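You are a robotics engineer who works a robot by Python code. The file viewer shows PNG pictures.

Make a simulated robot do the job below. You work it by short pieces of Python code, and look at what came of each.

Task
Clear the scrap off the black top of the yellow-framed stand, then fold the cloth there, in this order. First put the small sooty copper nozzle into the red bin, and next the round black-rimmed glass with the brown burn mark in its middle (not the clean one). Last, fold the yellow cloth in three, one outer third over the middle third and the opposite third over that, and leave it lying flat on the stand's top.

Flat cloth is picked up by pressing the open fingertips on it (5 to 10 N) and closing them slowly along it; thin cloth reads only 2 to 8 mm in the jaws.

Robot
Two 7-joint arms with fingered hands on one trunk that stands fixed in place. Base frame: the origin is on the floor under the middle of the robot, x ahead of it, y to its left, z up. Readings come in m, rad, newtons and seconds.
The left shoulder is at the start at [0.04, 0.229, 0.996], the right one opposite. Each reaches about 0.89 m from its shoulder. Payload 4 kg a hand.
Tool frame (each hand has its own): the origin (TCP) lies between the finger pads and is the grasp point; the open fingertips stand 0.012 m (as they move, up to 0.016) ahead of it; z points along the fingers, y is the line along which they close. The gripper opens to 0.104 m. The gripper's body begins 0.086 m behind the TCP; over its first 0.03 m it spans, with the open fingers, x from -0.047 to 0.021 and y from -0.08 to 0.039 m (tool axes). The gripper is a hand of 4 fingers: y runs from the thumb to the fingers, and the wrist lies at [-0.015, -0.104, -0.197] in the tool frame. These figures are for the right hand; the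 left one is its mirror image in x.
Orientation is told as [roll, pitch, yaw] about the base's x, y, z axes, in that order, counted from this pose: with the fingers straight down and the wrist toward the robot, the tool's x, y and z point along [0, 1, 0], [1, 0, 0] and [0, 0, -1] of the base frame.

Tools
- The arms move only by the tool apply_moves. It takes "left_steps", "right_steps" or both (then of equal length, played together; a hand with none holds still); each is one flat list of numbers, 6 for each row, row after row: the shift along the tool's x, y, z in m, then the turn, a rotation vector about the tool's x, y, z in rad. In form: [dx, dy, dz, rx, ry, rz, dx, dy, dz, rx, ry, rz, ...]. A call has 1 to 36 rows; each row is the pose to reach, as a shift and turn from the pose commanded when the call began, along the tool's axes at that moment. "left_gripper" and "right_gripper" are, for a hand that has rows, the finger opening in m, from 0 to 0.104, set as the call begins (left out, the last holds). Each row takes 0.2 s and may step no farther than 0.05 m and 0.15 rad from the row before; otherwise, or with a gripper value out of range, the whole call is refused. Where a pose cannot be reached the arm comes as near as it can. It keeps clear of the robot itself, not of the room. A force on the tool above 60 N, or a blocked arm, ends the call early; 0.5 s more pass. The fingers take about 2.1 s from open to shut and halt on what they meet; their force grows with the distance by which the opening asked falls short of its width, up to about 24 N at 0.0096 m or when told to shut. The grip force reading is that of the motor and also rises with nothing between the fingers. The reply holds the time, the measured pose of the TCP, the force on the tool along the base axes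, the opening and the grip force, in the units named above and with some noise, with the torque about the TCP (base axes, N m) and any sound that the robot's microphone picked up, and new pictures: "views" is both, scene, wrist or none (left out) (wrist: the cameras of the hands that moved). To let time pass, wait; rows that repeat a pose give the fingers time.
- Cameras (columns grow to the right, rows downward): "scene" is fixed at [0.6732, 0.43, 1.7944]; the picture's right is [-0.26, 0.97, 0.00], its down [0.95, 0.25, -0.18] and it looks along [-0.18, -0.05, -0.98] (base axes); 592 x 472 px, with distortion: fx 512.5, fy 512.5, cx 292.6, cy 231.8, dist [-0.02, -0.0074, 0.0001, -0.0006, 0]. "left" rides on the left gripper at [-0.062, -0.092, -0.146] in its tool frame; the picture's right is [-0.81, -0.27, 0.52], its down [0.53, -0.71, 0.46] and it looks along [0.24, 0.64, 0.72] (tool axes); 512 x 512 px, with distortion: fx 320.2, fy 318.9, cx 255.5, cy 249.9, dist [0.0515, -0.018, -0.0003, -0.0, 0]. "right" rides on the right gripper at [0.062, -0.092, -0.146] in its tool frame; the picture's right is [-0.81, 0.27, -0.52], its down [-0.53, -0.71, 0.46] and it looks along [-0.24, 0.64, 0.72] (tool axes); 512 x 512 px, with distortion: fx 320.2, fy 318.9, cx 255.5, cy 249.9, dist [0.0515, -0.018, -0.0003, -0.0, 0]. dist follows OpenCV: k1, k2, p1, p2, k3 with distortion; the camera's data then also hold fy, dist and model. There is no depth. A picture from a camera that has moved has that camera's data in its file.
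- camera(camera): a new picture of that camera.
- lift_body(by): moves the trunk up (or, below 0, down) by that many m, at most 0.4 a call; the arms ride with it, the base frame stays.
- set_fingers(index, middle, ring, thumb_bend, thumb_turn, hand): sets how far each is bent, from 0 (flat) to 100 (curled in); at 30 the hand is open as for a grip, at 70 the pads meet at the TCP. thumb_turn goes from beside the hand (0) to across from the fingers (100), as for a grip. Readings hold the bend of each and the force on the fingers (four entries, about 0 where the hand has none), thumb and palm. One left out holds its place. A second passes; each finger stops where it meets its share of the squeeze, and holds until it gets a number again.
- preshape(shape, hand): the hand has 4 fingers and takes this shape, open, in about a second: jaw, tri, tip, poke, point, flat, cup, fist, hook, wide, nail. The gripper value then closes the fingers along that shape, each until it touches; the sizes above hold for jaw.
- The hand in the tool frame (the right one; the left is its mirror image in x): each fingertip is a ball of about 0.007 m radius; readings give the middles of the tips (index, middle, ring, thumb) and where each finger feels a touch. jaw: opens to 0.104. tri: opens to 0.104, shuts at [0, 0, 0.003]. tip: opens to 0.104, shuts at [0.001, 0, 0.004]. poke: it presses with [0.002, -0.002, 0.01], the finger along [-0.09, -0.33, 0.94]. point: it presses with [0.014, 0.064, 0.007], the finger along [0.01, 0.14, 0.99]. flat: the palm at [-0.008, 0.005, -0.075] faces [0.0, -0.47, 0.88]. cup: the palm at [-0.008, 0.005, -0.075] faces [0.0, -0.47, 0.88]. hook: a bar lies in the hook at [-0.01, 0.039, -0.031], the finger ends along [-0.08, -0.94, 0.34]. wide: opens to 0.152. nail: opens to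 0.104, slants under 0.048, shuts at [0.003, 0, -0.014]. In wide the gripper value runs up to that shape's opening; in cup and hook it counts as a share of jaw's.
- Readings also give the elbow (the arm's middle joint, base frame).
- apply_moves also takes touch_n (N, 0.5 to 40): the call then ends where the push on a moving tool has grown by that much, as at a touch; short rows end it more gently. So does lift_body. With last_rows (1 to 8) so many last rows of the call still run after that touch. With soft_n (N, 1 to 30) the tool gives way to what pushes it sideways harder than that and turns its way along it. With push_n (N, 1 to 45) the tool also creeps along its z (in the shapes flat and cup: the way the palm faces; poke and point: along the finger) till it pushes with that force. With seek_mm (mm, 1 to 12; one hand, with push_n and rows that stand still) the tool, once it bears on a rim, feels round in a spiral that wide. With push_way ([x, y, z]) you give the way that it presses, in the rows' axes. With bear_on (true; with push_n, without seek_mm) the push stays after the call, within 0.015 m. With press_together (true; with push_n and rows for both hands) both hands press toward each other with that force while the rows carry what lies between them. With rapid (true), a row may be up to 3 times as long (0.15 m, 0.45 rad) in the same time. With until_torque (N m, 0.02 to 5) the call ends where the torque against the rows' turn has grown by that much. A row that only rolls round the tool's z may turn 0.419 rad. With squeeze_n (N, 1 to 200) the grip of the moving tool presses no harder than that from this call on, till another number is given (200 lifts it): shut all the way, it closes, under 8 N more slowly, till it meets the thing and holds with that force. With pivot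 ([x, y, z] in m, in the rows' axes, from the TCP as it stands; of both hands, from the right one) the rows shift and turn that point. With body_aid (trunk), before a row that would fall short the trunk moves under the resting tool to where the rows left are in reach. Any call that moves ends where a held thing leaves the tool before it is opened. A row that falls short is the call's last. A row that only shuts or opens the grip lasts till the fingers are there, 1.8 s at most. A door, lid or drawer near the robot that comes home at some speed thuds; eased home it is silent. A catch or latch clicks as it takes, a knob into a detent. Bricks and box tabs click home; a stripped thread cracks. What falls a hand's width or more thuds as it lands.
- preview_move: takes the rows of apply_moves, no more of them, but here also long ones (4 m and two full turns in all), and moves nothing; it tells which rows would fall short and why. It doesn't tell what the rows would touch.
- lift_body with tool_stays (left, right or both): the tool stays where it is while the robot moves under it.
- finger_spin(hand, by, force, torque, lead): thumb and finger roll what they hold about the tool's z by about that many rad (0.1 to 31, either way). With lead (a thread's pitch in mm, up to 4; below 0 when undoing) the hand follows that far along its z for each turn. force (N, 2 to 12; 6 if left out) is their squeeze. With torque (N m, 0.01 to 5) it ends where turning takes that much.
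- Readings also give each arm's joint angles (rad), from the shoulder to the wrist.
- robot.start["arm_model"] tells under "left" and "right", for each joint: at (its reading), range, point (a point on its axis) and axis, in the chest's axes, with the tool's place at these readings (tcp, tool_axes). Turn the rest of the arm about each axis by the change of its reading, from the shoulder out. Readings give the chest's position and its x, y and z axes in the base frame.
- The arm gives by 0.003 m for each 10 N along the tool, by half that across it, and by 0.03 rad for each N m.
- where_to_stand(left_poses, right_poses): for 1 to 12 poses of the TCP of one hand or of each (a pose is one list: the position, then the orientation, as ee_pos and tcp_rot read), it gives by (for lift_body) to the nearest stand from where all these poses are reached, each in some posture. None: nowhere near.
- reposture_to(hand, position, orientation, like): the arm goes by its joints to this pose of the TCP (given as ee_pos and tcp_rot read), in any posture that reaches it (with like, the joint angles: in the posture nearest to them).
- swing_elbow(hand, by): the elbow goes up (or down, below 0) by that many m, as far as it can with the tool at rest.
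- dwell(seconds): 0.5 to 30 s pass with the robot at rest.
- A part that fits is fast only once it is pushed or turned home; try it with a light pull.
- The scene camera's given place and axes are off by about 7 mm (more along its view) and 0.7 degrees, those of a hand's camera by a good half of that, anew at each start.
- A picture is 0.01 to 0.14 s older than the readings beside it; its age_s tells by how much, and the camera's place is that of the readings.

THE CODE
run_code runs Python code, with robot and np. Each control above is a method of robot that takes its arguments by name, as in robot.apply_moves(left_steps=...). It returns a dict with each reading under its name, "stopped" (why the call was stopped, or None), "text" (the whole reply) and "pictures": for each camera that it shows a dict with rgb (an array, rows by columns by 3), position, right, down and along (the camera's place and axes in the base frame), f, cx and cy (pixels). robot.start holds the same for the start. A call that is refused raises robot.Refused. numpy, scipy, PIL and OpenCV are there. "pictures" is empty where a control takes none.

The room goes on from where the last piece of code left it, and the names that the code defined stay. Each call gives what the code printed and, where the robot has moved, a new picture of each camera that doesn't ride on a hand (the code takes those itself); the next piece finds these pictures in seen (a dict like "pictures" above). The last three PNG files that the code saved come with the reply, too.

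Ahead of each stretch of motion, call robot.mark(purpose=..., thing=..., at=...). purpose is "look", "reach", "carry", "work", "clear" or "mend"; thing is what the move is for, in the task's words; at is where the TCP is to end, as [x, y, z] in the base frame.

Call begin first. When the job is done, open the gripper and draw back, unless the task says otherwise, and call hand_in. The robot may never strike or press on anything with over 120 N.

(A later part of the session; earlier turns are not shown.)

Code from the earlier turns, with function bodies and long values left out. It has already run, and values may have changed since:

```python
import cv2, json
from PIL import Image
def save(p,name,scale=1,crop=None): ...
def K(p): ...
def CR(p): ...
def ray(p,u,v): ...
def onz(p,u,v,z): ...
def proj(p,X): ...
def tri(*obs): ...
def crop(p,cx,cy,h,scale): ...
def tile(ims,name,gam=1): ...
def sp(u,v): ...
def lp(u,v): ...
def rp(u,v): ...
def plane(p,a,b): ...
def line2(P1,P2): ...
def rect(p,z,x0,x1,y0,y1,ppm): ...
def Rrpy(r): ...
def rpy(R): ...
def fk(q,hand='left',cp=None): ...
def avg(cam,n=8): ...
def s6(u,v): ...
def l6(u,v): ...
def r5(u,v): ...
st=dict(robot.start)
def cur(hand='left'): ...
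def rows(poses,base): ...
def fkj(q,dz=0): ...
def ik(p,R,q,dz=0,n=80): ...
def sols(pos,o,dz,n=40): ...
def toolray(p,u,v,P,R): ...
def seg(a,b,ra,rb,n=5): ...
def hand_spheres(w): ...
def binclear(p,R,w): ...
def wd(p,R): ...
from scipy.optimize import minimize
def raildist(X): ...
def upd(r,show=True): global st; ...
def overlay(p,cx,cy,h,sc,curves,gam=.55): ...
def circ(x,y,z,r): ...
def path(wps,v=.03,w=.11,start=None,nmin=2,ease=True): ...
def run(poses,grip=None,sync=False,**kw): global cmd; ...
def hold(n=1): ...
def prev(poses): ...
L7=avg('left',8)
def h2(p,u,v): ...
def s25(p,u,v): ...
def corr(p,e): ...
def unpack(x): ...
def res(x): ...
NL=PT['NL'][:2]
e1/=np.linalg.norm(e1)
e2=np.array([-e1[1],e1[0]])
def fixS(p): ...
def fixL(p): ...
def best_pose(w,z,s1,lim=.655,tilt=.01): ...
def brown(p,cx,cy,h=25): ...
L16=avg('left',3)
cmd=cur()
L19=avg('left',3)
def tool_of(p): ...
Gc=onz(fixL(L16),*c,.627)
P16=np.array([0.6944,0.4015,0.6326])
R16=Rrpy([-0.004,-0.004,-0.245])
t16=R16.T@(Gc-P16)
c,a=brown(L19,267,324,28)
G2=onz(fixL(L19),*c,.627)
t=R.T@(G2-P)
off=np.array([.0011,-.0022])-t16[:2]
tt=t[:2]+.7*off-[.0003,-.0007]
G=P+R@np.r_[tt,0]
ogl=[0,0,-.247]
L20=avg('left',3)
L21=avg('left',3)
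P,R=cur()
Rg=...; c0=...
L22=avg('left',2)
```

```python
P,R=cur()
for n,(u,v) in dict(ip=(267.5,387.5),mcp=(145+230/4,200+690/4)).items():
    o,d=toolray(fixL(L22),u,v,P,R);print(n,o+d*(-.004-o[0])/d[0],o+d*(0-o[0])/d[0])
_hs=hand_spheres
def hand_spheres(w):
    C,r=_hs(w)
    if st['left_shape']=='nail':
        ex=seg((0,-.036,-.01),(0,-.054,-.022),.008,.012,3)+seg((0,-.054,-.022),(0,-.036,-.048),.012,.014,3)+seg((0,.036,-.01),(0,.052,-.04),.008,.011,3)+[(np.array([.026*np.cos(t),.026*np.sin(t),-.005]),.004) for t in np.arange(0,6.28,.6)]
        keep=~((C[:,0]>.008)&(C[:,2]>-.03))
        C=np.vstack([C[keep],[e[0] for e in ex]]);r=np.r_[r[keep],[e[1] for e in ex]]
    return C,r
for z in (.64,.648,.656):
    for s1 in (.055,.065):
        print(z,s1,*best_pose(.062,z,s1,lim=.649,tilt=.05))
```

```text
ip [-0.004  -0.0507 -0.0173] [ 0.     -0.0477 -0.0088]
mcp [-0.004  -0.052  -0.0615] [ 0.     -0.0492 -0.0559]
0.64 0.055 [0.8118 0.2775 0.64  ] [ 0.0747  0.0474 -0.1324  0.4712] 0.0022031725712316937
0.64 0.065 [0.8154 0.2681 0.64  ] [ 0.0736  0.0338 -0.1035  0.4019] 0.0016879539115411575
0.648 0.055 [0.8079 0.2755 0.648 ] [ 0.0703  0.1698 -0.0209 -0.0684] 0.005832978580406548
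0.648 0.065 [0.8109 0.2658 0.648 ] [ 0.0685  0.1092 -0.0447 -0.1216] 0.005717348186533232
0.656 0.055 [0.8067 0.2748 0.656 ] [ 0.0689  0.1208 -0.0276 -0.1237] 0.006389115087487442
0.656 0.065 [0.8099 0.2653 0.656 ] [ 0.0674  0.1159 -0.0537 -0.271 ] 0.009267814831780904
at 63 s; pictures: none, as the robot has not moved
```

```python
def build_nail():
    C,r=_hs(.062)
    ex=seg((0,-.036,-.008),(0,-.052,-.016),.008,.012,3)+seg((0,-.052,-.016),(0,-.051,-.057),.012,.015,4)+seg((0,-.045,-.062),(0,-.028,-.076),.018,.02,3)+seg((0,.036,-.008),(0,.051,-.025),.008,.010,3)+seg((0,.051,-.025),(-.005,.05,-.045),.010,.011,3)+[(np.array([.026*np.cos(t),.026*np.sin(t),-.005]),.004) for t in np.arange(0,6.28,.6)]
    keep=~((C[:,0]>.008)&(C[:,2]>-.03))
    return np.vstack([C[keep],[e[0] for e in ex]]),np.r_[r[keep],[e[1] for e in ex]]
_NC=build_nail()
def hand_spheres(w): return _NC if st['left_shape']=='nail' else _hs(w)
def opt_in(z,lim=.650):
    out=[]
    for y0 in (-.3,-.6,-.9):
        x0=np.array([.07,.065,.1,-.1,y0])
        def mk(x): return np.r_[NL+e1*x[0]+e2*x[1],z],Rrpy(x[2:])
        def f(x):
            p,R=mk(x);return -binclear(p,R,0)+5*max(0,wd(p,R)-lim)+.02*(x[2]**2+x[3]**2)+max(0,x[0]-.072)
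        r=minimize(f,x0,method='Nelder-Mead',options=dict(maxfev=900,initial_simplex=x0+np.vstack([np.zeros(5),np.diag([.01,.01,.1,.1,.2])])))
        p,R=mk(r.x);out.append((r.fun,p,r.x,binclear(p,R,0)))
    return sorted(out,key=lambda t:t[0])
for z in (.648,.656,.665,.70,.74):
    for o in opt_in(z)[:2]: print(z,*o[1:])
```

```text
0.648 [0.8139 0.2661 0.648 ] [ 0.066   0.0714  0.0998 -0.0588 -0.1302] 0.004538658889164781
0.648 [0.8108 0.2602 0.648 ] [ 0.0699  0.0658  0.0985 -0.0674 -0.2988] 0.003835940483675091
0.656 [0.8141 0.2637 0.656 ] [ 0.0683  0.0704  0.1337 -0.0862 -0.367 ] 0.008715487489690105
0.656 [0.8138 0.2649 0.656 ] [ 0.0671  0.0707  0.1475 -0.0763 -0.3642] 0.008603532837664078
0.665 [0.8176 0.2619 0.665 ] [ 0.0715  0.0727  0.2202 -0.0788 -0.4661] 0.010608547938361239
0.665 [0.8182 0.2616 0.665 ] [ 0.072   0.0731  0.2025 -0.1122 -0.4527] 0.010280400339970333
0.7 [0.8152 0.2601 0.7   ] [ 0.072   0.0698  0.1365 -0.0941 -0.4247] 0.010453551519197267
0.7 [0.8152 0.2605 0.7   ] [ 0.0716  0.0699  0.1451 -0.0881 -0.4253] 0.010467413076917051
0.74 [0.8251 0.2652 0.74  ] [ 0.072   0.0808  0.1236 -0.1093 -0.176 ] 0.021414603564027235
0.74 [0.826  0.2657 0.74  ] [ 0.072   0.0819 -0.0075 -0.1901 -0.1258] 0.021286512766021077
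at 63 s; pictures: none, as the robot has not moved
```

```python
pG=np.array([.8138,.2635,.654]);oG=[.135,-.088,-.40]
wp=[([.695,.395,.72],[0.01,-.02,-.26]),([.735,.335,.778],[.05,-.06,-.3]),([.79,.278,.778],[.10,-.09,-.36]),([.811,.262,.745],[.135,-.10,-.42]),([.8145,.2605,.70],[.137,-.094,-.42]),([.8145,.262,.675],[.137,-.09,-.41])]
ps=path(wp,v=.02)
for p,R in ps+[(pG,Rrpy(oG))]: print(p,round(binclear(p,R,0),4),round(wd(p,R),4))
prev(ps+[(pG,Rrpy(oG))])
```

```text
[0.6901 0.4043 0.6578] 0.0638 0.5826
[0.6909 0.4027 0.6786] 0.062 0.5807
[0.6924 0.4    0.6977] 0.0588 0.5796
[0.6943 0.3964 0.7147] 0.0554 0.5791
[0.6973 0.391  0.7302] 0.0523 0.5793
[0.7037 0.3806 0.7465] 0.0443 0.5811
[0.7125 0.3668 0.7615] 0.0319 0.5846
[0.7228 0.3515 0.7728] 0.0238 0.5894
[0.7335 0.337  0.7779] 0.0229 0.5946
[0.7451 0.3229 0.778 ] 0.024 0.6008
[0.7592 0.3076 0.778 ] 0.0256 0.6096
[0.7738 0.2929 0.778 ] 0.018 0.6196
[0.787  0.2806 0.778 ] 0.0181 0.6293
[0.7987 0.271  0.7721] 0.0186 0.6377
[0.8087 0.2634 0.7535] 0.0135 0.6443
[0.8123 0.2614 0.7353] 0.0092 0.6465
[0.814  0.2607 0.7158] 0.0101 0.648
[0.8145 0.2605 0.6962] 0.0093 0.6491
[0.8145 0.2614 0.6817] 0.009 0.6497
[0.8145 0.262  0.675 ] 0.0086 0.65
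[0.8138 0.2635 0.654 ] 0.0067 0.651
every row is in reach
at 63 s; pictures: scene
```

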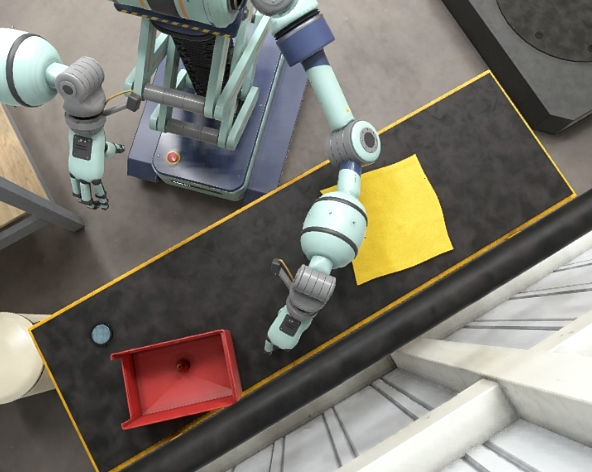

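```python
robot.mark(purpose='carry',thing='round black-rimmed glass with the brown burn mark',at=pG.tolist())
wp1=[([.695,.395,.72],[0.01,-.02,-.26]),([.735,.335,.78],[.05,-.06,-.3]),([.793,.275,.78],[.11,-.09,-.38]),([.809,.263,.756],[.135,-.10,-.42])]
r=run(path(wp1,v=.021))
L23=avg('left',2);save(L23,'a.png',2)
print(st['left_fingertips'])
```

```text
t 66.3 stop None pos [0.8068, 0.2632, 0.753] [0.134, -0.097, -0.419] F [-0.3, -0.7, -0.5] w 0.0523 gf 5.4 [2.4, 0.0, 0.1, 0.0, 2.4, 0.0] q [1.41, 0.321, -0.681, 0.661, 0.876, -1.15, -0.335]
   left_touch [[-0.0003, 0.0262, -0.0092], None, None, [0.0011, -0.0255, -0.0087]]
   left joints allow a turn about the tool's z of [0.0, -1.222]
[[-0.0015, 0.031, -0.0107], [0.0081, -0.0031, -0.0573], [0.0238, -0.0054, -0.0644], [0.0005, -0.0322, -0.0119]]
at 66 s; pictures: scene, a.png
```

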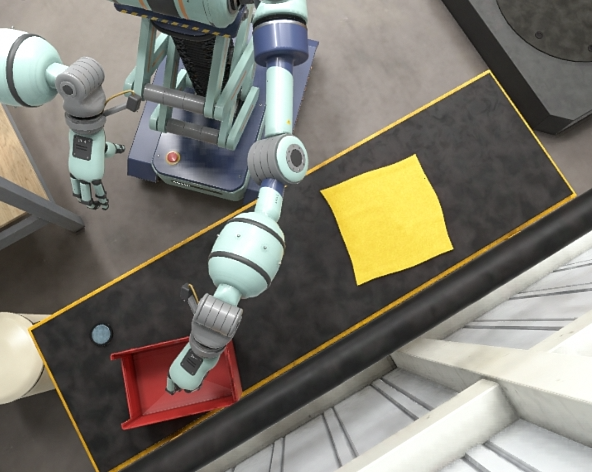

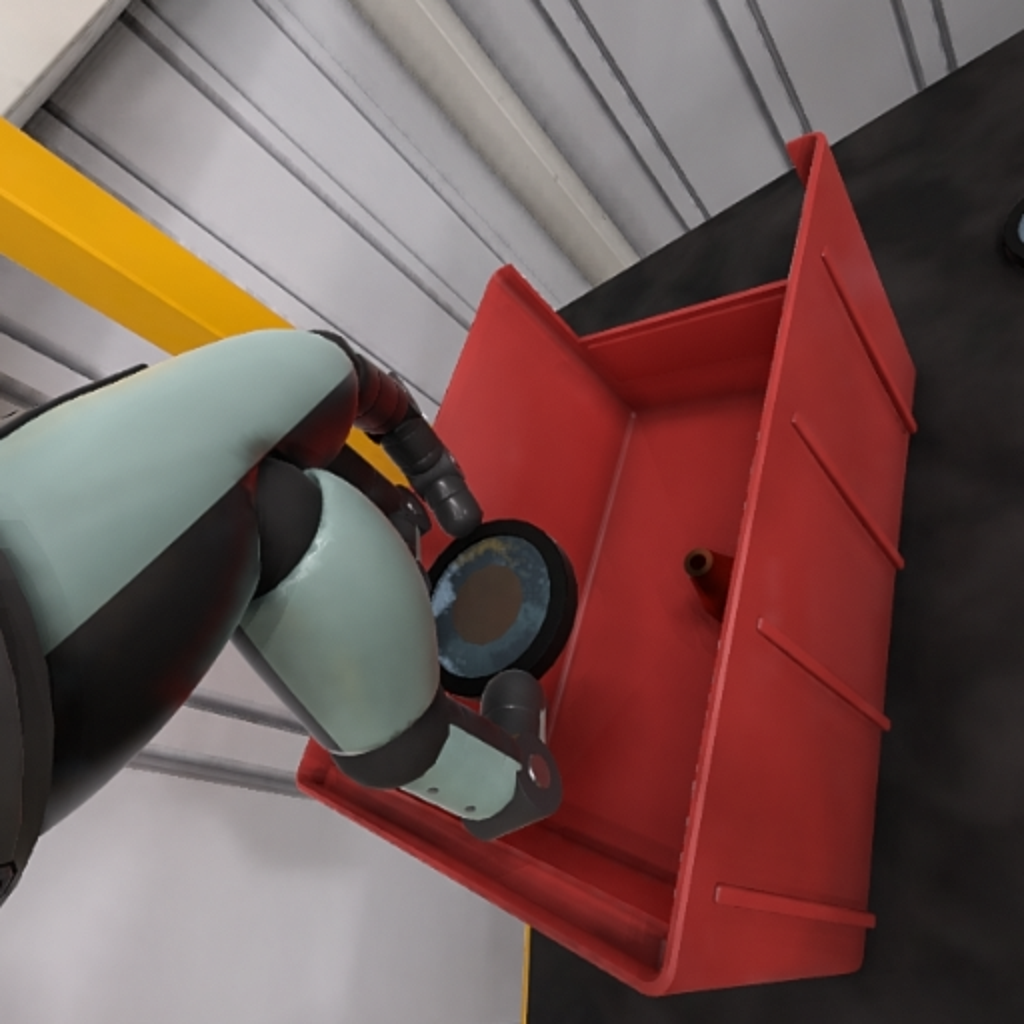

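```python
r=run(path([([.8135,.261,.72],[.137,-.097,-.42]),([.814,.2615,.68],[.137,-.09,-.41])],v=.018))
if not r['stopped'] and np.linalg.norm(st['left_ft_force'])<2:
    r=run(path([(pG-[0,0,.002],oG)],v=.006,ease=False),touch_n=2.5)
L24=avg('left',2);save(L24,'a.png',2)
```

```text
t 67.8 stop None pos [0.8135, 0.2634, 0.6759] [0.14, -0.084, -0.41] F [0.1, 0.7, -0.1] w 0.0523 gf 4.6 [2.5, 0.0, 0.0, 0.0, 2.4, 0.0] q [1.318, 0.291, -0.677, 0.599, 0.853, -1.026, -0.372]
   left_touch [[0.0006, 0.0264, -0.0091], None, None, [0.0011, -0.0261, -0.009]]
   left joints allow a turn about the tool's z of [0.0, -1.047]
t 69.3 stop None pos [0.8114, 0.2646, 0.6491] [0.139, -0.083, -0.405] F [-0.3, 0.4, 0.6] w 0.0523 gf 5.1 [2.5, 0.0, 0.1, 0.0, 2.4, 0.0] q [1.279, 0.288, -0.672, 0.583, 0.848, -0.983, -0.38]
   left_touch [[0.0004, 0.0258, -0.0094], None, None, [0.0001, -0.0263, -0.0095]]
   left joints allow a turn about the tool's z of [0.0, -1.047]
at 69 s; pictures: scene, a.png
```

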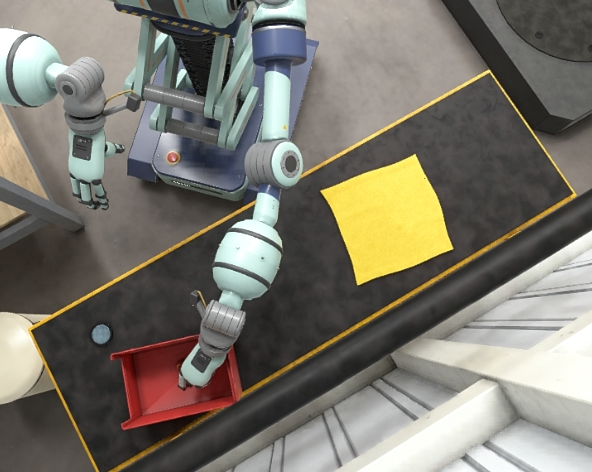

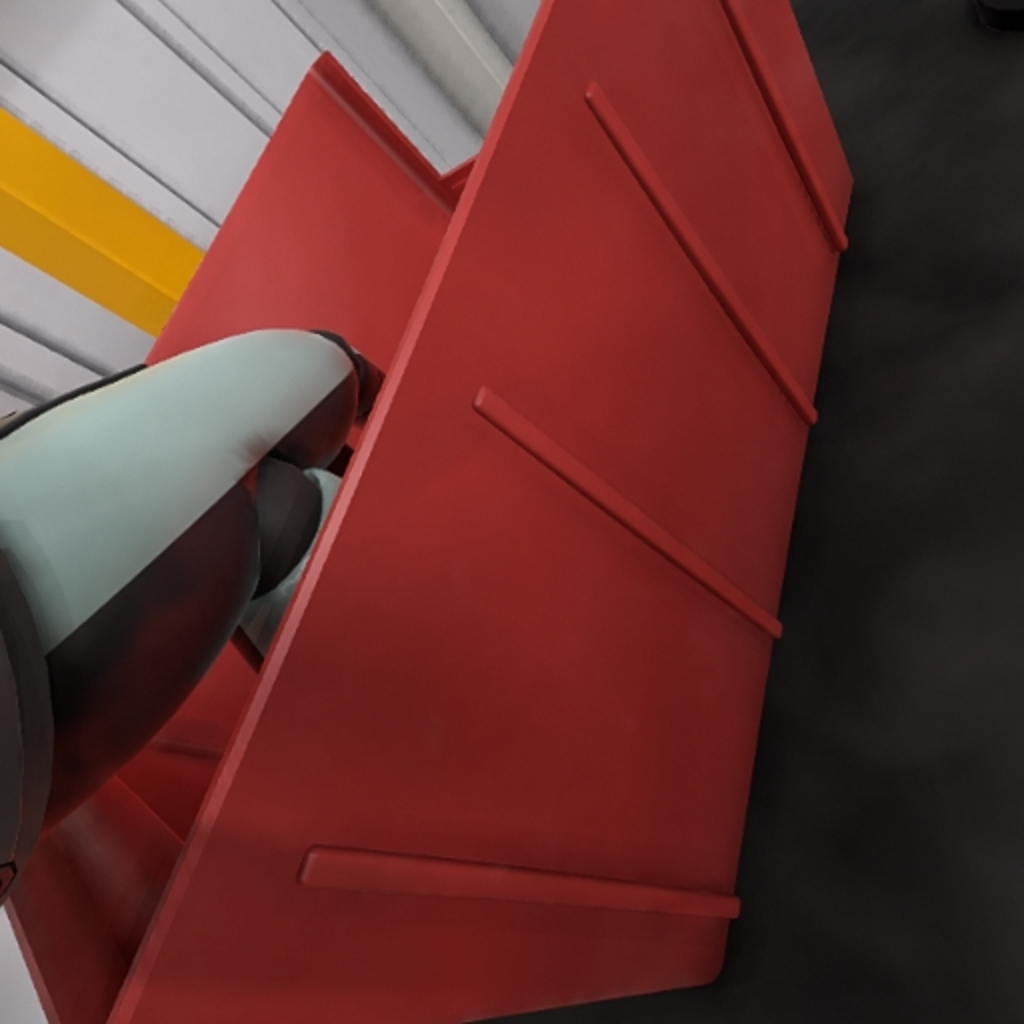

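```python
robot.mark(purpose='clear',thing='round black-rimmed glass with the brown burn mark',at=[.79,.278,.785])
r=run(hold(1),grip=.062,squeeze_n=200);print([l for l in r['text'].split('\n') if 'sound' in l or 'thud' in l or 'hear' in l])
S25=avg('scene',10);Sc=fixS(S25)
def outline(p,z,roi=None):
    im=np.asarray(p['rgb']).astype(np.float32);k=4
    yv=cv2.resize((im[...,0]+im[...,1])/2-im[...,2],None,fx=k,fy=k,interpolation=cv2.INTER_CUBIC)
    m=(yv>75).astype(np.uint8)
    m=cv2.morphologyEx(m,cv2.MORPH_OPEN,np.ones((3,3),np.uint8))
    cs,_=cv2.findContours(m,cv2.RETR_EXTERNAL,cv2.CHAIN_APPROX_NONE)
    cs=[c for c in cs if cv2.contourArea(c)>.5*cv2.contourArea(cv2.convexHull(c))]
    c=max(cs,key=cv2.contourArea)[:,0].astype(float);uv=(c+.5)/k-.5
    return np.array([onz(p,u,v,z)[:2] for u,v in uv[::3]])
O=outline(Sc,.624)
(cx,cy),(w_,h_),ang=cv2.minAreaRect((O*1000).astype(np.float32));print(cx,cy,w_,h_,ang)
cen=O.mean(0);cor=[]
for a in np.radians(np.array([35-45,35+45,35+135,35+225])):
    cor.append(O[np.argmax((O-cen)@[np.cos(a),np.sin(a)])])
cor=np.array(cor);print(cor,np.linalg.norm(cor-np.roll(cor,1,0),axis=1))
rect(Sc,.624,.15,.62,.35,.82,2000).save('a.png')
```

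```text
t 70.7 stop None pos [0.8114, 0.2648, 0.6496] [0.139, -0.082, -0.4] F [-0.1, 0.8, 0.5] w 0.0617 gf 0.0 [0.1, 0.1, 0.1, 0.1, 0.1, 0.0] q [1.279, 0.288, -0.672, 0.583, 0.848, -0.983, -0.38]
   left_mean force [-0.16, -0.07, -0.28]
   right_mean force [-0.09, -0.21, -0.26]
   left joints allow a turn about the tool's z of [0.0, -1.047]
[]
379.5708923339844 581.028076171875 248.677001953125 254.59341430664062 35.09810256958008
[[0.5493 0.5461]
 [0.4122 0.7406]
 [0.2108 0.6063]
 [0.3557 0.4104]] [0.2364 0.238  0.242  0.2437]
at 71 s; pictures: scene, a.png
```

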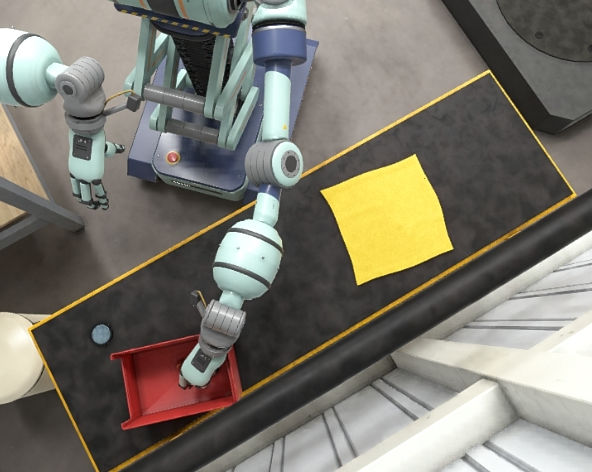

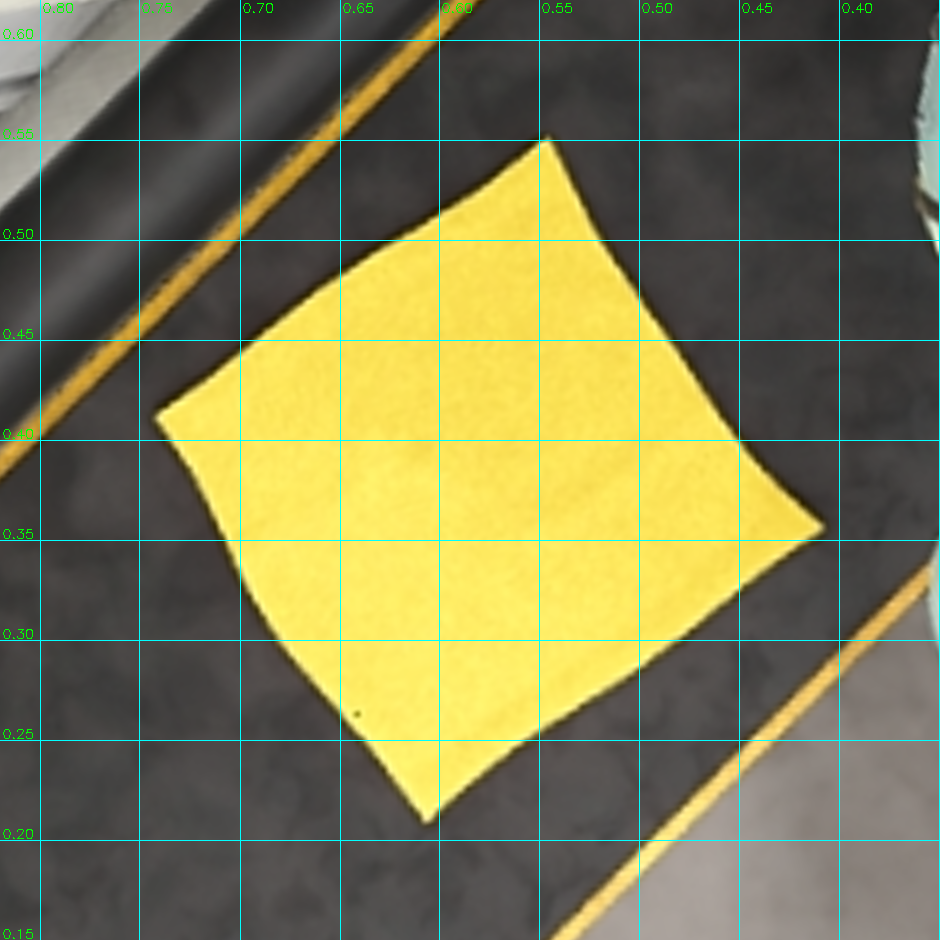

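```python
import matplotlib; matplotlib.use('Agg')
import matplotlib.pyplot as plt
```

```text
Traceback (most recent call last):
  File "code50", line 2, in <module>
    import matplotlib; matplotlib.use('Agg')
    ^^^^^^^^^^^^^^^^^
ModuleNotFoundError: No module named 'matplotlib'
at 71 s; pictures: none, as the robot has not moved
```

```python
TH=np.radians(35.2);U=np.array([np.cos(TH),np.sin(TH)]);V=np.array([-np.sin(TH),np.cos(TH)]);C0=np.array([.380,.581])
def uv_(P): P=np.asarray(P)[...,:2]-C0;return np.stack([P@U,P@V],-1)
def xy(u,v,z): return np.r_[C0+u*U+v*V,z]
def sample(p,P):
    sh=P.shape[:-1];P=P.reshape(-1,3)
    Xc=(P-p['position'])@CR(p);x=Xc[:,0]/Xc[:,2];y=Xc[:,1]/Xc[:,2];r2=x*x+y*y;k=p['dist'];f=1+k[0]*r2+k[1]*r2*r2
    u=p['f']*(x*f+2*k[2]*x*y+k[3]*(r2+2*x*x))+p['cx'];v=p['fy']*(y*f+k[2]*(r2+2*y*y)+2*k[3]*x*y)+p['cy']
    u[(Xc[:,2]<.01)|(r2>2.)]=-10
    return np.ascontiguousarray(cv2.remap(np.asarray(p['rgb']).astype(np.uint8),u.reshape(sh).astype(np.float32),v.reshape(sh).astype(np.float32),cv2.INTER_CUBIC))
def rectc(p,z=.624,h=.17,ppm=2400,grid=True,enh=False):
    us=np.arange(h,-h,-1/ppm);vs=np.arange(h,-h,-1/ppm);UU,VV=np.meshgrid(us,vs,indexing='ij')
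    P=np.concatenate([C0+UU[...,None]*U+VV[...,None]*V,np.full(UU.shape+(1,),z)],-1);im=sample(p,P)
    if enh:
        g=im[...,1].astype(float);m=(im[...,0].astype(int)-im[...,2])>70;lo,hi=np.percentile(g[m],[2,99.5]);g=np.clip((g-lo)/(hi-lo),0,1)*255
        im[m]=np.stack([g,g*.9,g*.2],-1)[m]
    if grid:
        for t in np.arange(-.16,.161,.04):
            r=int((h-t)*ppm)
            for q in range(0,im.shape[0],8):
                if 0<=r<im.shape[0]: im[r,q:q+2]=(0,255,255);im[q:q+2,r]=(0,255,255)
            cv2.putText(im,'%.2f'%t,(2,r-2),0,.45,(0,255,0),1);cv2.putText(im,'%.2f'%t,(r+2,12),0,.45,(0,255,0),1)
    return Image.fromarray(im)
tile([rectc(Sc,enh=True),rectc(fixL(L7))],'a.png')
Q=uv_(O)
for v in np.arange(-.1,.101,.025):
    m=np.abs(Q[:,1]-v)<.002;print(round(v,3),Q[m,0].min().round(4),Q[m,0].max().round(4))
print(uv_(cor))
```

```text
-0.1 -0.1189 0.1197
-0.075 -0.1199 0.1191
-0.05 -0.1216 0.1206
-0.025 -0.1227 0.1232
-0.0 -0.1227 0.1235
0.025 -0.1215 0.1234
0.05 -0.1197 0.1221
0.075 -0.1203 0.1203
0.1 -0.1225 0.1197
[[ 0.1182 -0.1261]
 [ 0.1183  0.1118]
 [-0.1236  0.1182]
 [-0.1182 -0.1254]]
at 71 s; pictures: a.png
```

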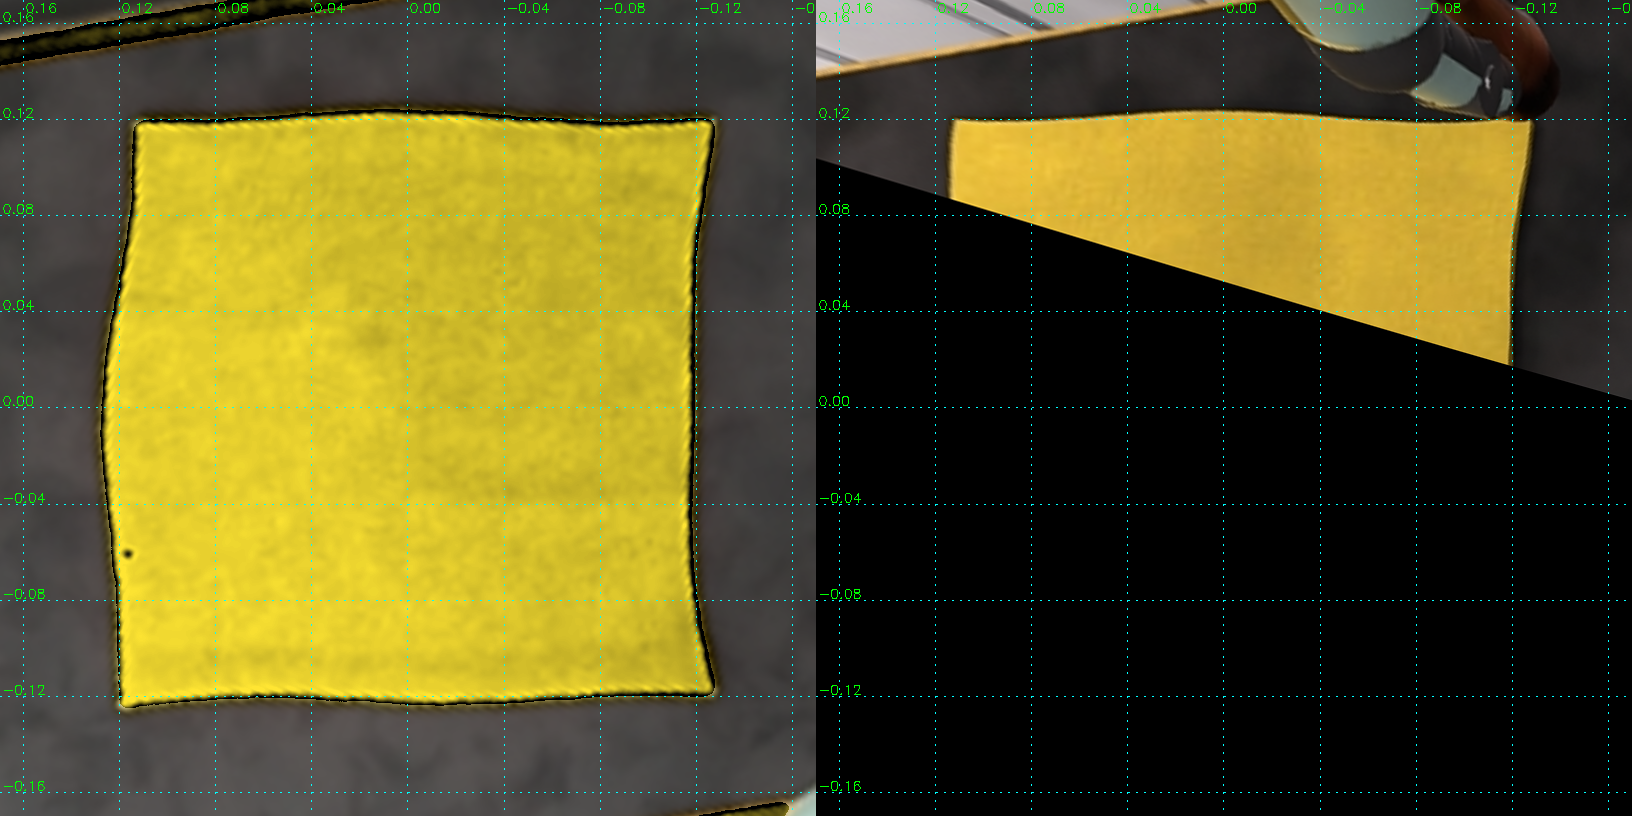

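```python
oc=[0,0,float(TH)]
hv=xy(.094,-.003,.685)
wp=[([.8145,.2615,.68],[.137,-.09,-.41]),([.8135,.261,.72],[.137,-.097,-.42]),([.808,.263,.765],[.135,-.10,-.42]),([.78,.285,.795],[.10,-.08,-.34]),([.68,.40,.785],[.03,-.03,0]),(xy(.094,-.06,.72),[0,0,.5]),(hv,oc)]
ps=path(wp,v=.036);print(len(ps),[float(round(binclear(p,R,0),3)) for p,R in ps]);prev(ps)
assert min(binclear(p,R,0) for p,R in ps)>.005
robot.mark(purpose='reach',thing='yellow cloth, far edge',at=xy(.094,-.003,.634).tolist())
r=run(ps)
r=upd(robot.preshape(shape='jaw',hand='left'))
L26=avg('left',4);S26=avg('scene',6);save(L26,'a.png',2);save(S26,'b.png',5,(100,305,260,445))
```

```text
20 [0.009, 0.009, 0.01, 0.025, 0.035, 0.039, 0.037, 0.048, 0.077, 0.108, 0.141, 0.173, 0.205, 0.238, 0.271, 0.303, 0.335, 0.352, 0.363, 0.368]
every row is in reach

t 75.2 stop None pos [0.4568, 0.6334, 0.6827] [0.004, 0.0, 0.616] F [1.3, -0.6, -0.6] w 0.0618 gf 0.1 [0.1, 0.0, 0.1, 0.0, 0.1, 0.0] q [0.346, 1.792, -0.576, 1.738, 1.223, -0.845, 0.92]
   left joints allow a turn about the tool's z of [2.094, -1.222]
t 76.1 stop None pos [0.4571, 0.6334, 0.6826] [0.006, 0.0, 0.615] F [0.1, 0.6, 0.3] w 0.0986 gf 0.1 [0.0, 0.2, 0.0, 0.0, 0.0, 0.0] q [0.346, 1.791, -0.572, 1.737, 1.223, -0.846, 0.916]
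at 76 s; pictures: scene, a.png, b.png
```

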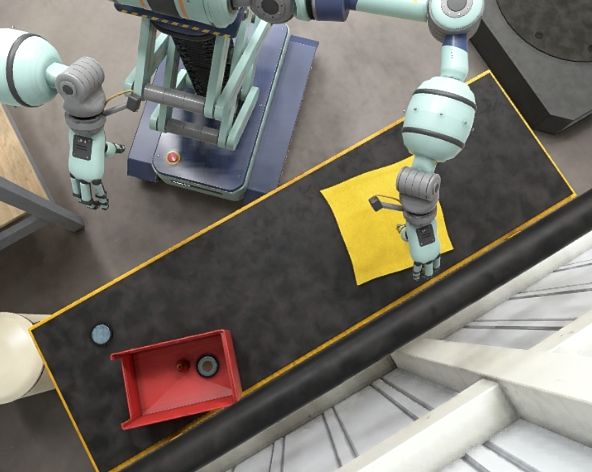

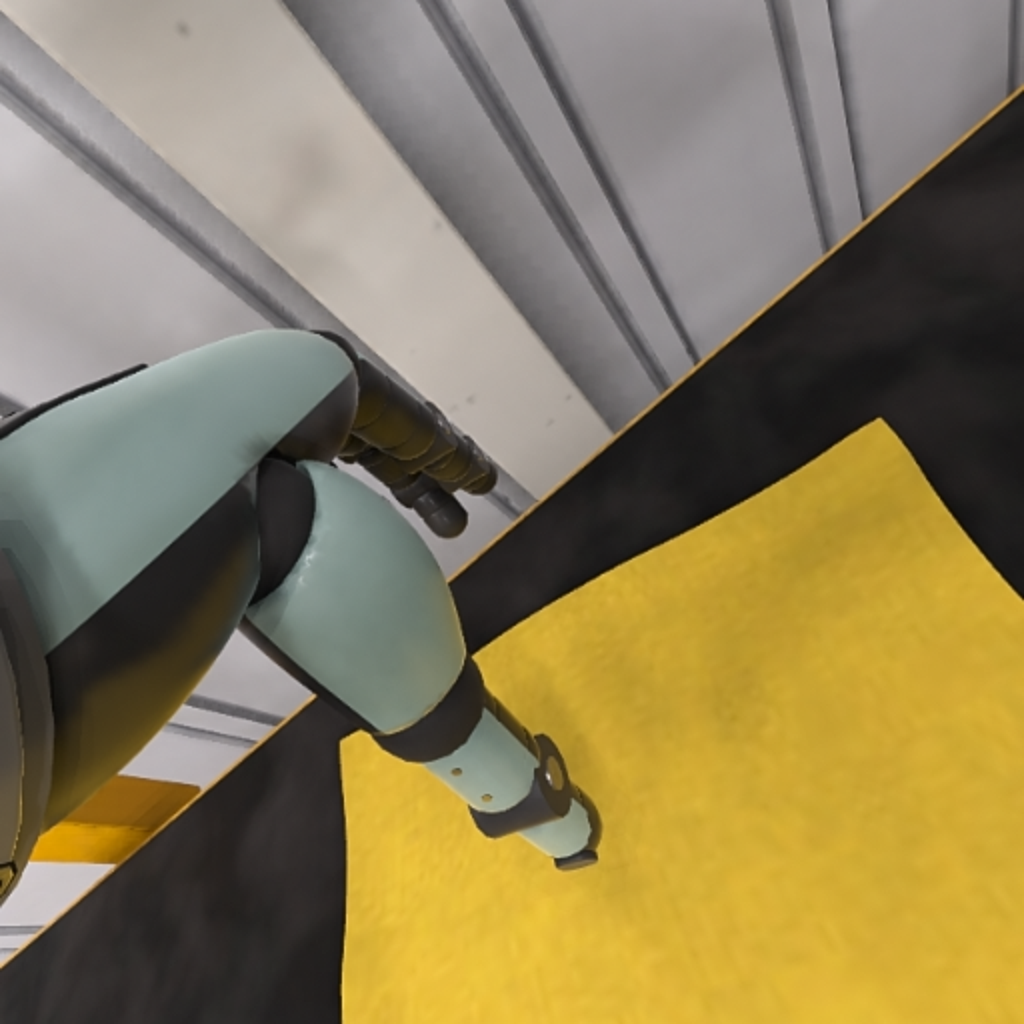

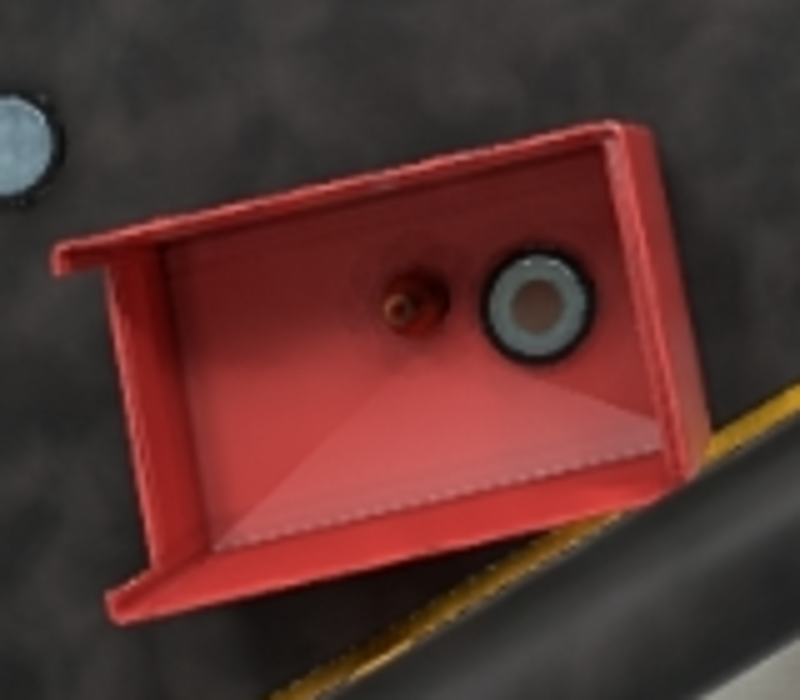

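```python
Lc=fixL(L26)
for u,v in [(880,418),(700,526),(600,577),(480,652),(341,741)]: print(uv_(onz(Lc,u/2-.5,v/2-.5,.624)))
print(st['left_elbow'])
pp=xy(.0935,-.003,.635)
robot.mark(purpose='reach',thing='yellow cloth, far edge',at=pp.tolist())
r=run(path([(pp+[0,0,.010],oc)],v=.007),grip=.034)
r=run([(pp+[0,0,.010-.003*k],Rrpy(oc)) for k in range(1,8)],touch_n=4)
print(st['left_fingertips']);P,R=cur();T=P+np.array(st['left_fingertips'])@R.T;print(uv_(T),T[:,2])
L27=avg('left',3);tile([crop(L27,255,310,110,4)],'a.png',.7)
```

```text
[ 0.1206 -0.1267]
[ 0.1198 -0.0599]
[ 0.1228 -0.0189]
[0.1216 0.0383]
[0.1194 0.1122]
[0.0433, 0.5694, 0.9588]
t 78.2 stop None pos [0.4558, 0.6342, 0.642] [0.006, 0.0, 0.615] F [-0.1, 0.9, 0.0] w 0.0345 gf 0.0 [0.0, 0.1, 0.0, 0.0, 0.0, 0.0] q [0.307, 1.751, -0.62, 1.73, 1.134, -0.782, 0.983]
   left joints allow a turn about the tool's z of [2.094, -2.618]
t 79.7 stop stopped in row 5 (left hand): the force on the tool changed by as much as was asked; the commanded pose now lies on the row's line, as far along as the tool got pos [0.4564, 0.632, 0.6329] [0.008, -0.002, 0.613] F [0.2, 0.7, 2.5] w 0.033 gf 0.1 [0.1, 0.0, 0.1, 0.1, 0.0, 0.1] q [0.298, 1.733, -0.621, 1.726, 1.108, -0.778, 0.997]
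   left joints allow a turn about the tool's z of [2.094, -2.618]
   stopped in row 5 (left hand) the force on the tool changed by as much as was asked; the commanded pose now lies on the row's line, as far along as the tool got
[[-0.0059, 0.0241, 0.0046], [0.0115, 0.0236, 0.0043], [0.0286, 0.024, 0.0003], [0.0003, -0.0252, 0.0038]]
[[ 0.1159 -0.0083]
 [ 0.1155  0.0091]
 [ 0.1159  0.0262]
 [ 0.0666 -0.002 ]] [0.6283 0.6287 0.6329 0.6291]
at 80 s; pictures: scene, a.png
```

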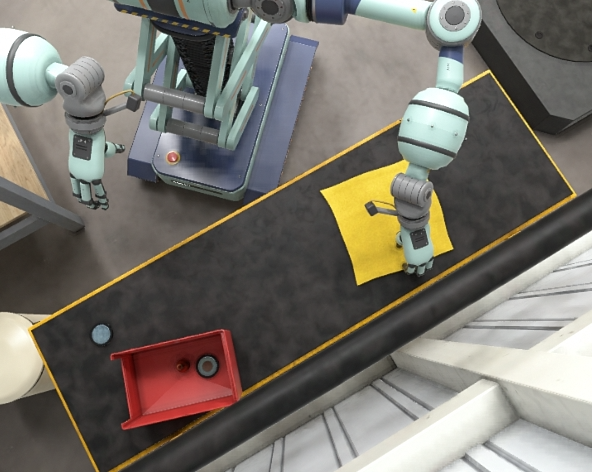

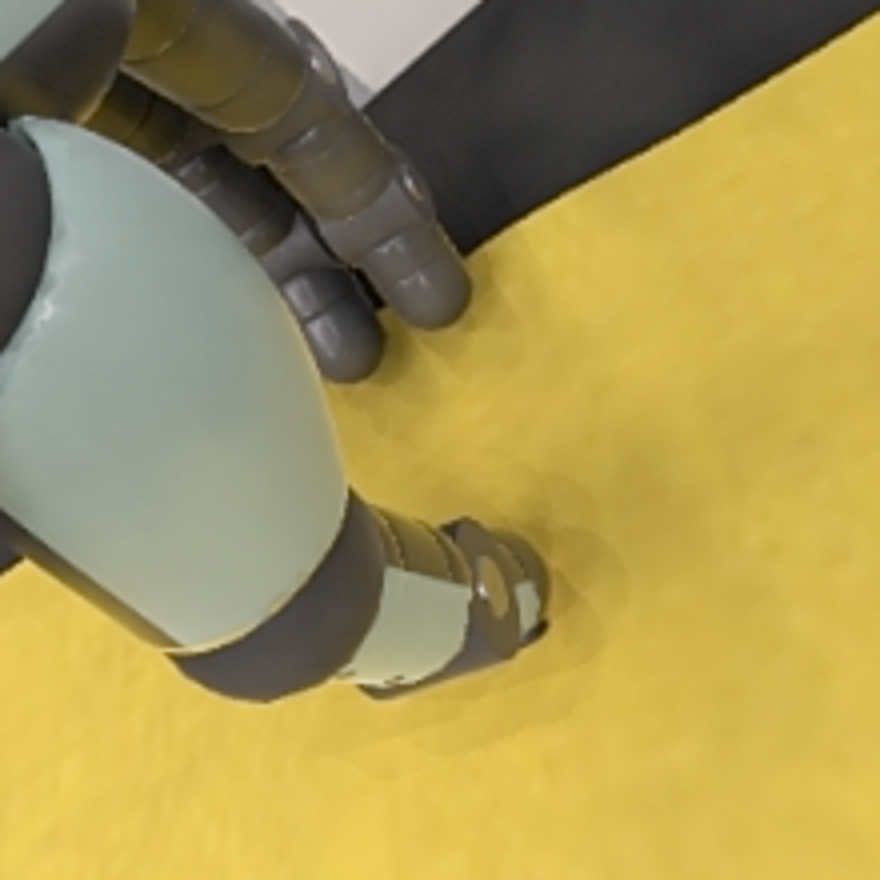

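```python
r=run(hold(3),push_n=7,sync=True)
r=run(hold(9),grip=0,squeeze_n=16,push_n=7,sync=True)
print(st['left_fingertips']);P,R=cur();T=P+np.array(st['left_fingertips'])@R.T;print(uv_(T),T[:,2])
L28=avg('left',3);S28=avg('scene',4);save(L28,'a.png',2);tile([crop(L28,255,310,70,6),crop(S28,390,225,80,5)],'b.png',.9)
```

```text
t 80.8 stop None pos [0.4571, 0.633, 0.6346] [0.007, -0.007, 0.612] F [1.1, 0.8, 5.7] w 0.0312 gf 1.3 [0.1, 0.1, 0.0, 0.0, 0.0, 0.0] q [0.297, 1.737, -0.627, 1.728, 1.1, -0.766, 1.009]
   left_mean force [1.44, 0.18, 4.36]
   right_mean force [0.07, -0.15, 0.11]
   left joints allow a turn about the tool's z of [2.094, -2.618]
t 83.3 stop None pos [0.4577, 0.6323, 0.6349] [0.005, -0.008, 0.614] F [2.1, 2.0, 7.8] w 0.0062 gf 15.8 [0.0, 0.0, 0.1, 0.1, 0.0, 0.1] q [0.297, 1.733, -0.625, 1.724, 1.098, -0.768, 1.007]
   left_mean force [1.68, 1.28, 7.17]
   right_mean force [0.01, -0.02, -0.05]
   left joints allow a turn about the tool's z of [2.094, -2.618]
[[-0.0063, 0.0109, 0.004], [0.0114, 0.0079, 0.0033], [0.0274, 0.0052, 0.0001], [-0.0022, -0.0032, -0.0002]]
[[ 0.104  -0.0092]
 [ 0.101   0.0085]
 [ 0.0983  0.0245]
 [ 0.0899 -0.0051]] [0.631  0.6317 0.635  0.6351]
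at 84 s; pictures: scene, a.png, b.png
```

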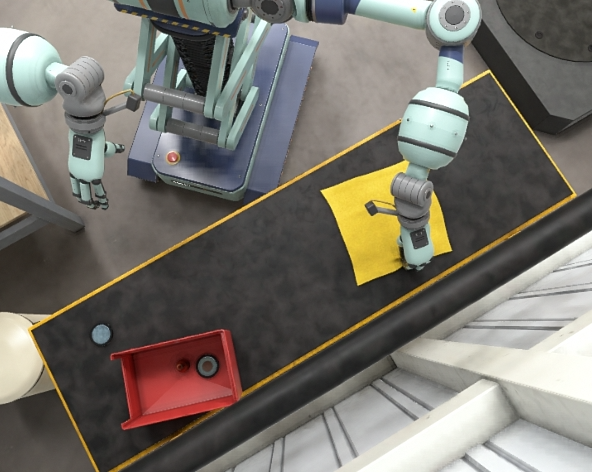

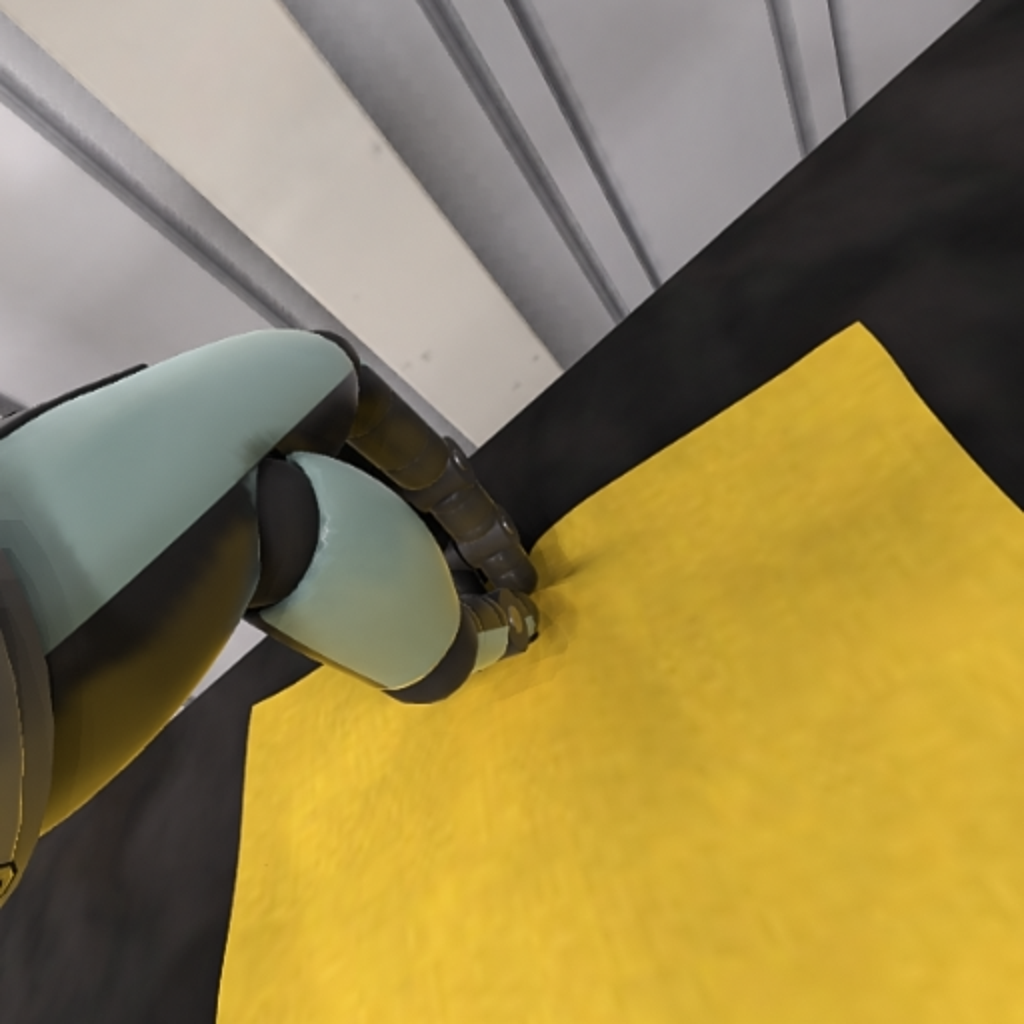

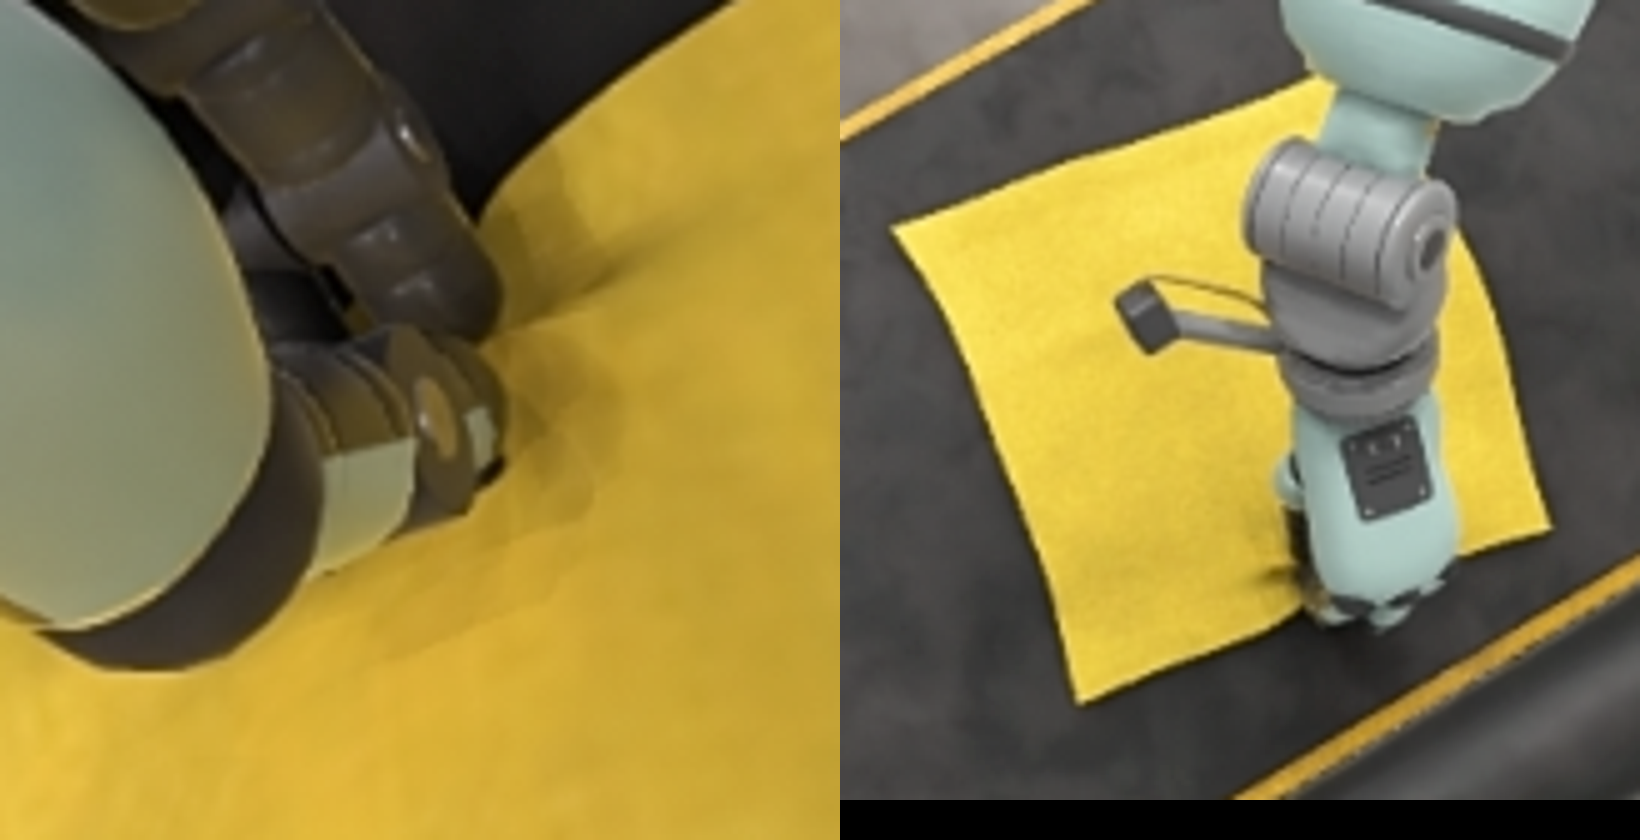

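```python
robot.mark(purpose='work',thing='yellow cloth, far third over the middle',at=xy(-.025,-.003,.645).tolist())
ps=path([(xy(.089,-.003,.652),oc),(xy(.068,-.003,.683),[0,-.08,TH])],v=.011)
r=run(ps)
print(st['left_fingertips'])
L29=avg('left',3);S29=avg('scene',4);save(L29,'a.png',2);tile([crop(L29,255,310,70,6),crop(S29,390,225,80,5)],'b.png',.9)
```

```text
t 86.3 stop stopped in row 7 (left hand): the held thing left the tool; the commanded pose is now the measured one pos [0.4379, 0.6183, 0.675] [-0.001, -0.055, 0.617] F [0.0, -0.4, 0.2] w 0.0 gf 12.9 [0.1, 0.0, 0.0, 0.1, 0.0, 0.0] q [0.365, 1.897, -0.719, 1.876, 1.084, -0.714, 1.143]
   left joints allow a turn about the tool's z of [0.349, -1.222]
   stopped in row 7 (left hand) the held thing left the tool; the commanded pose is now the measured one
[[-0.0056, 0.0053, 0.0056], [0.0111, 0.0031, 0.0037], [0.027, 0.0031, 0.0002], [0.0002, -0.0048, 0.0036]]
at 86 s; pictures: scene, a.png, b.png
```

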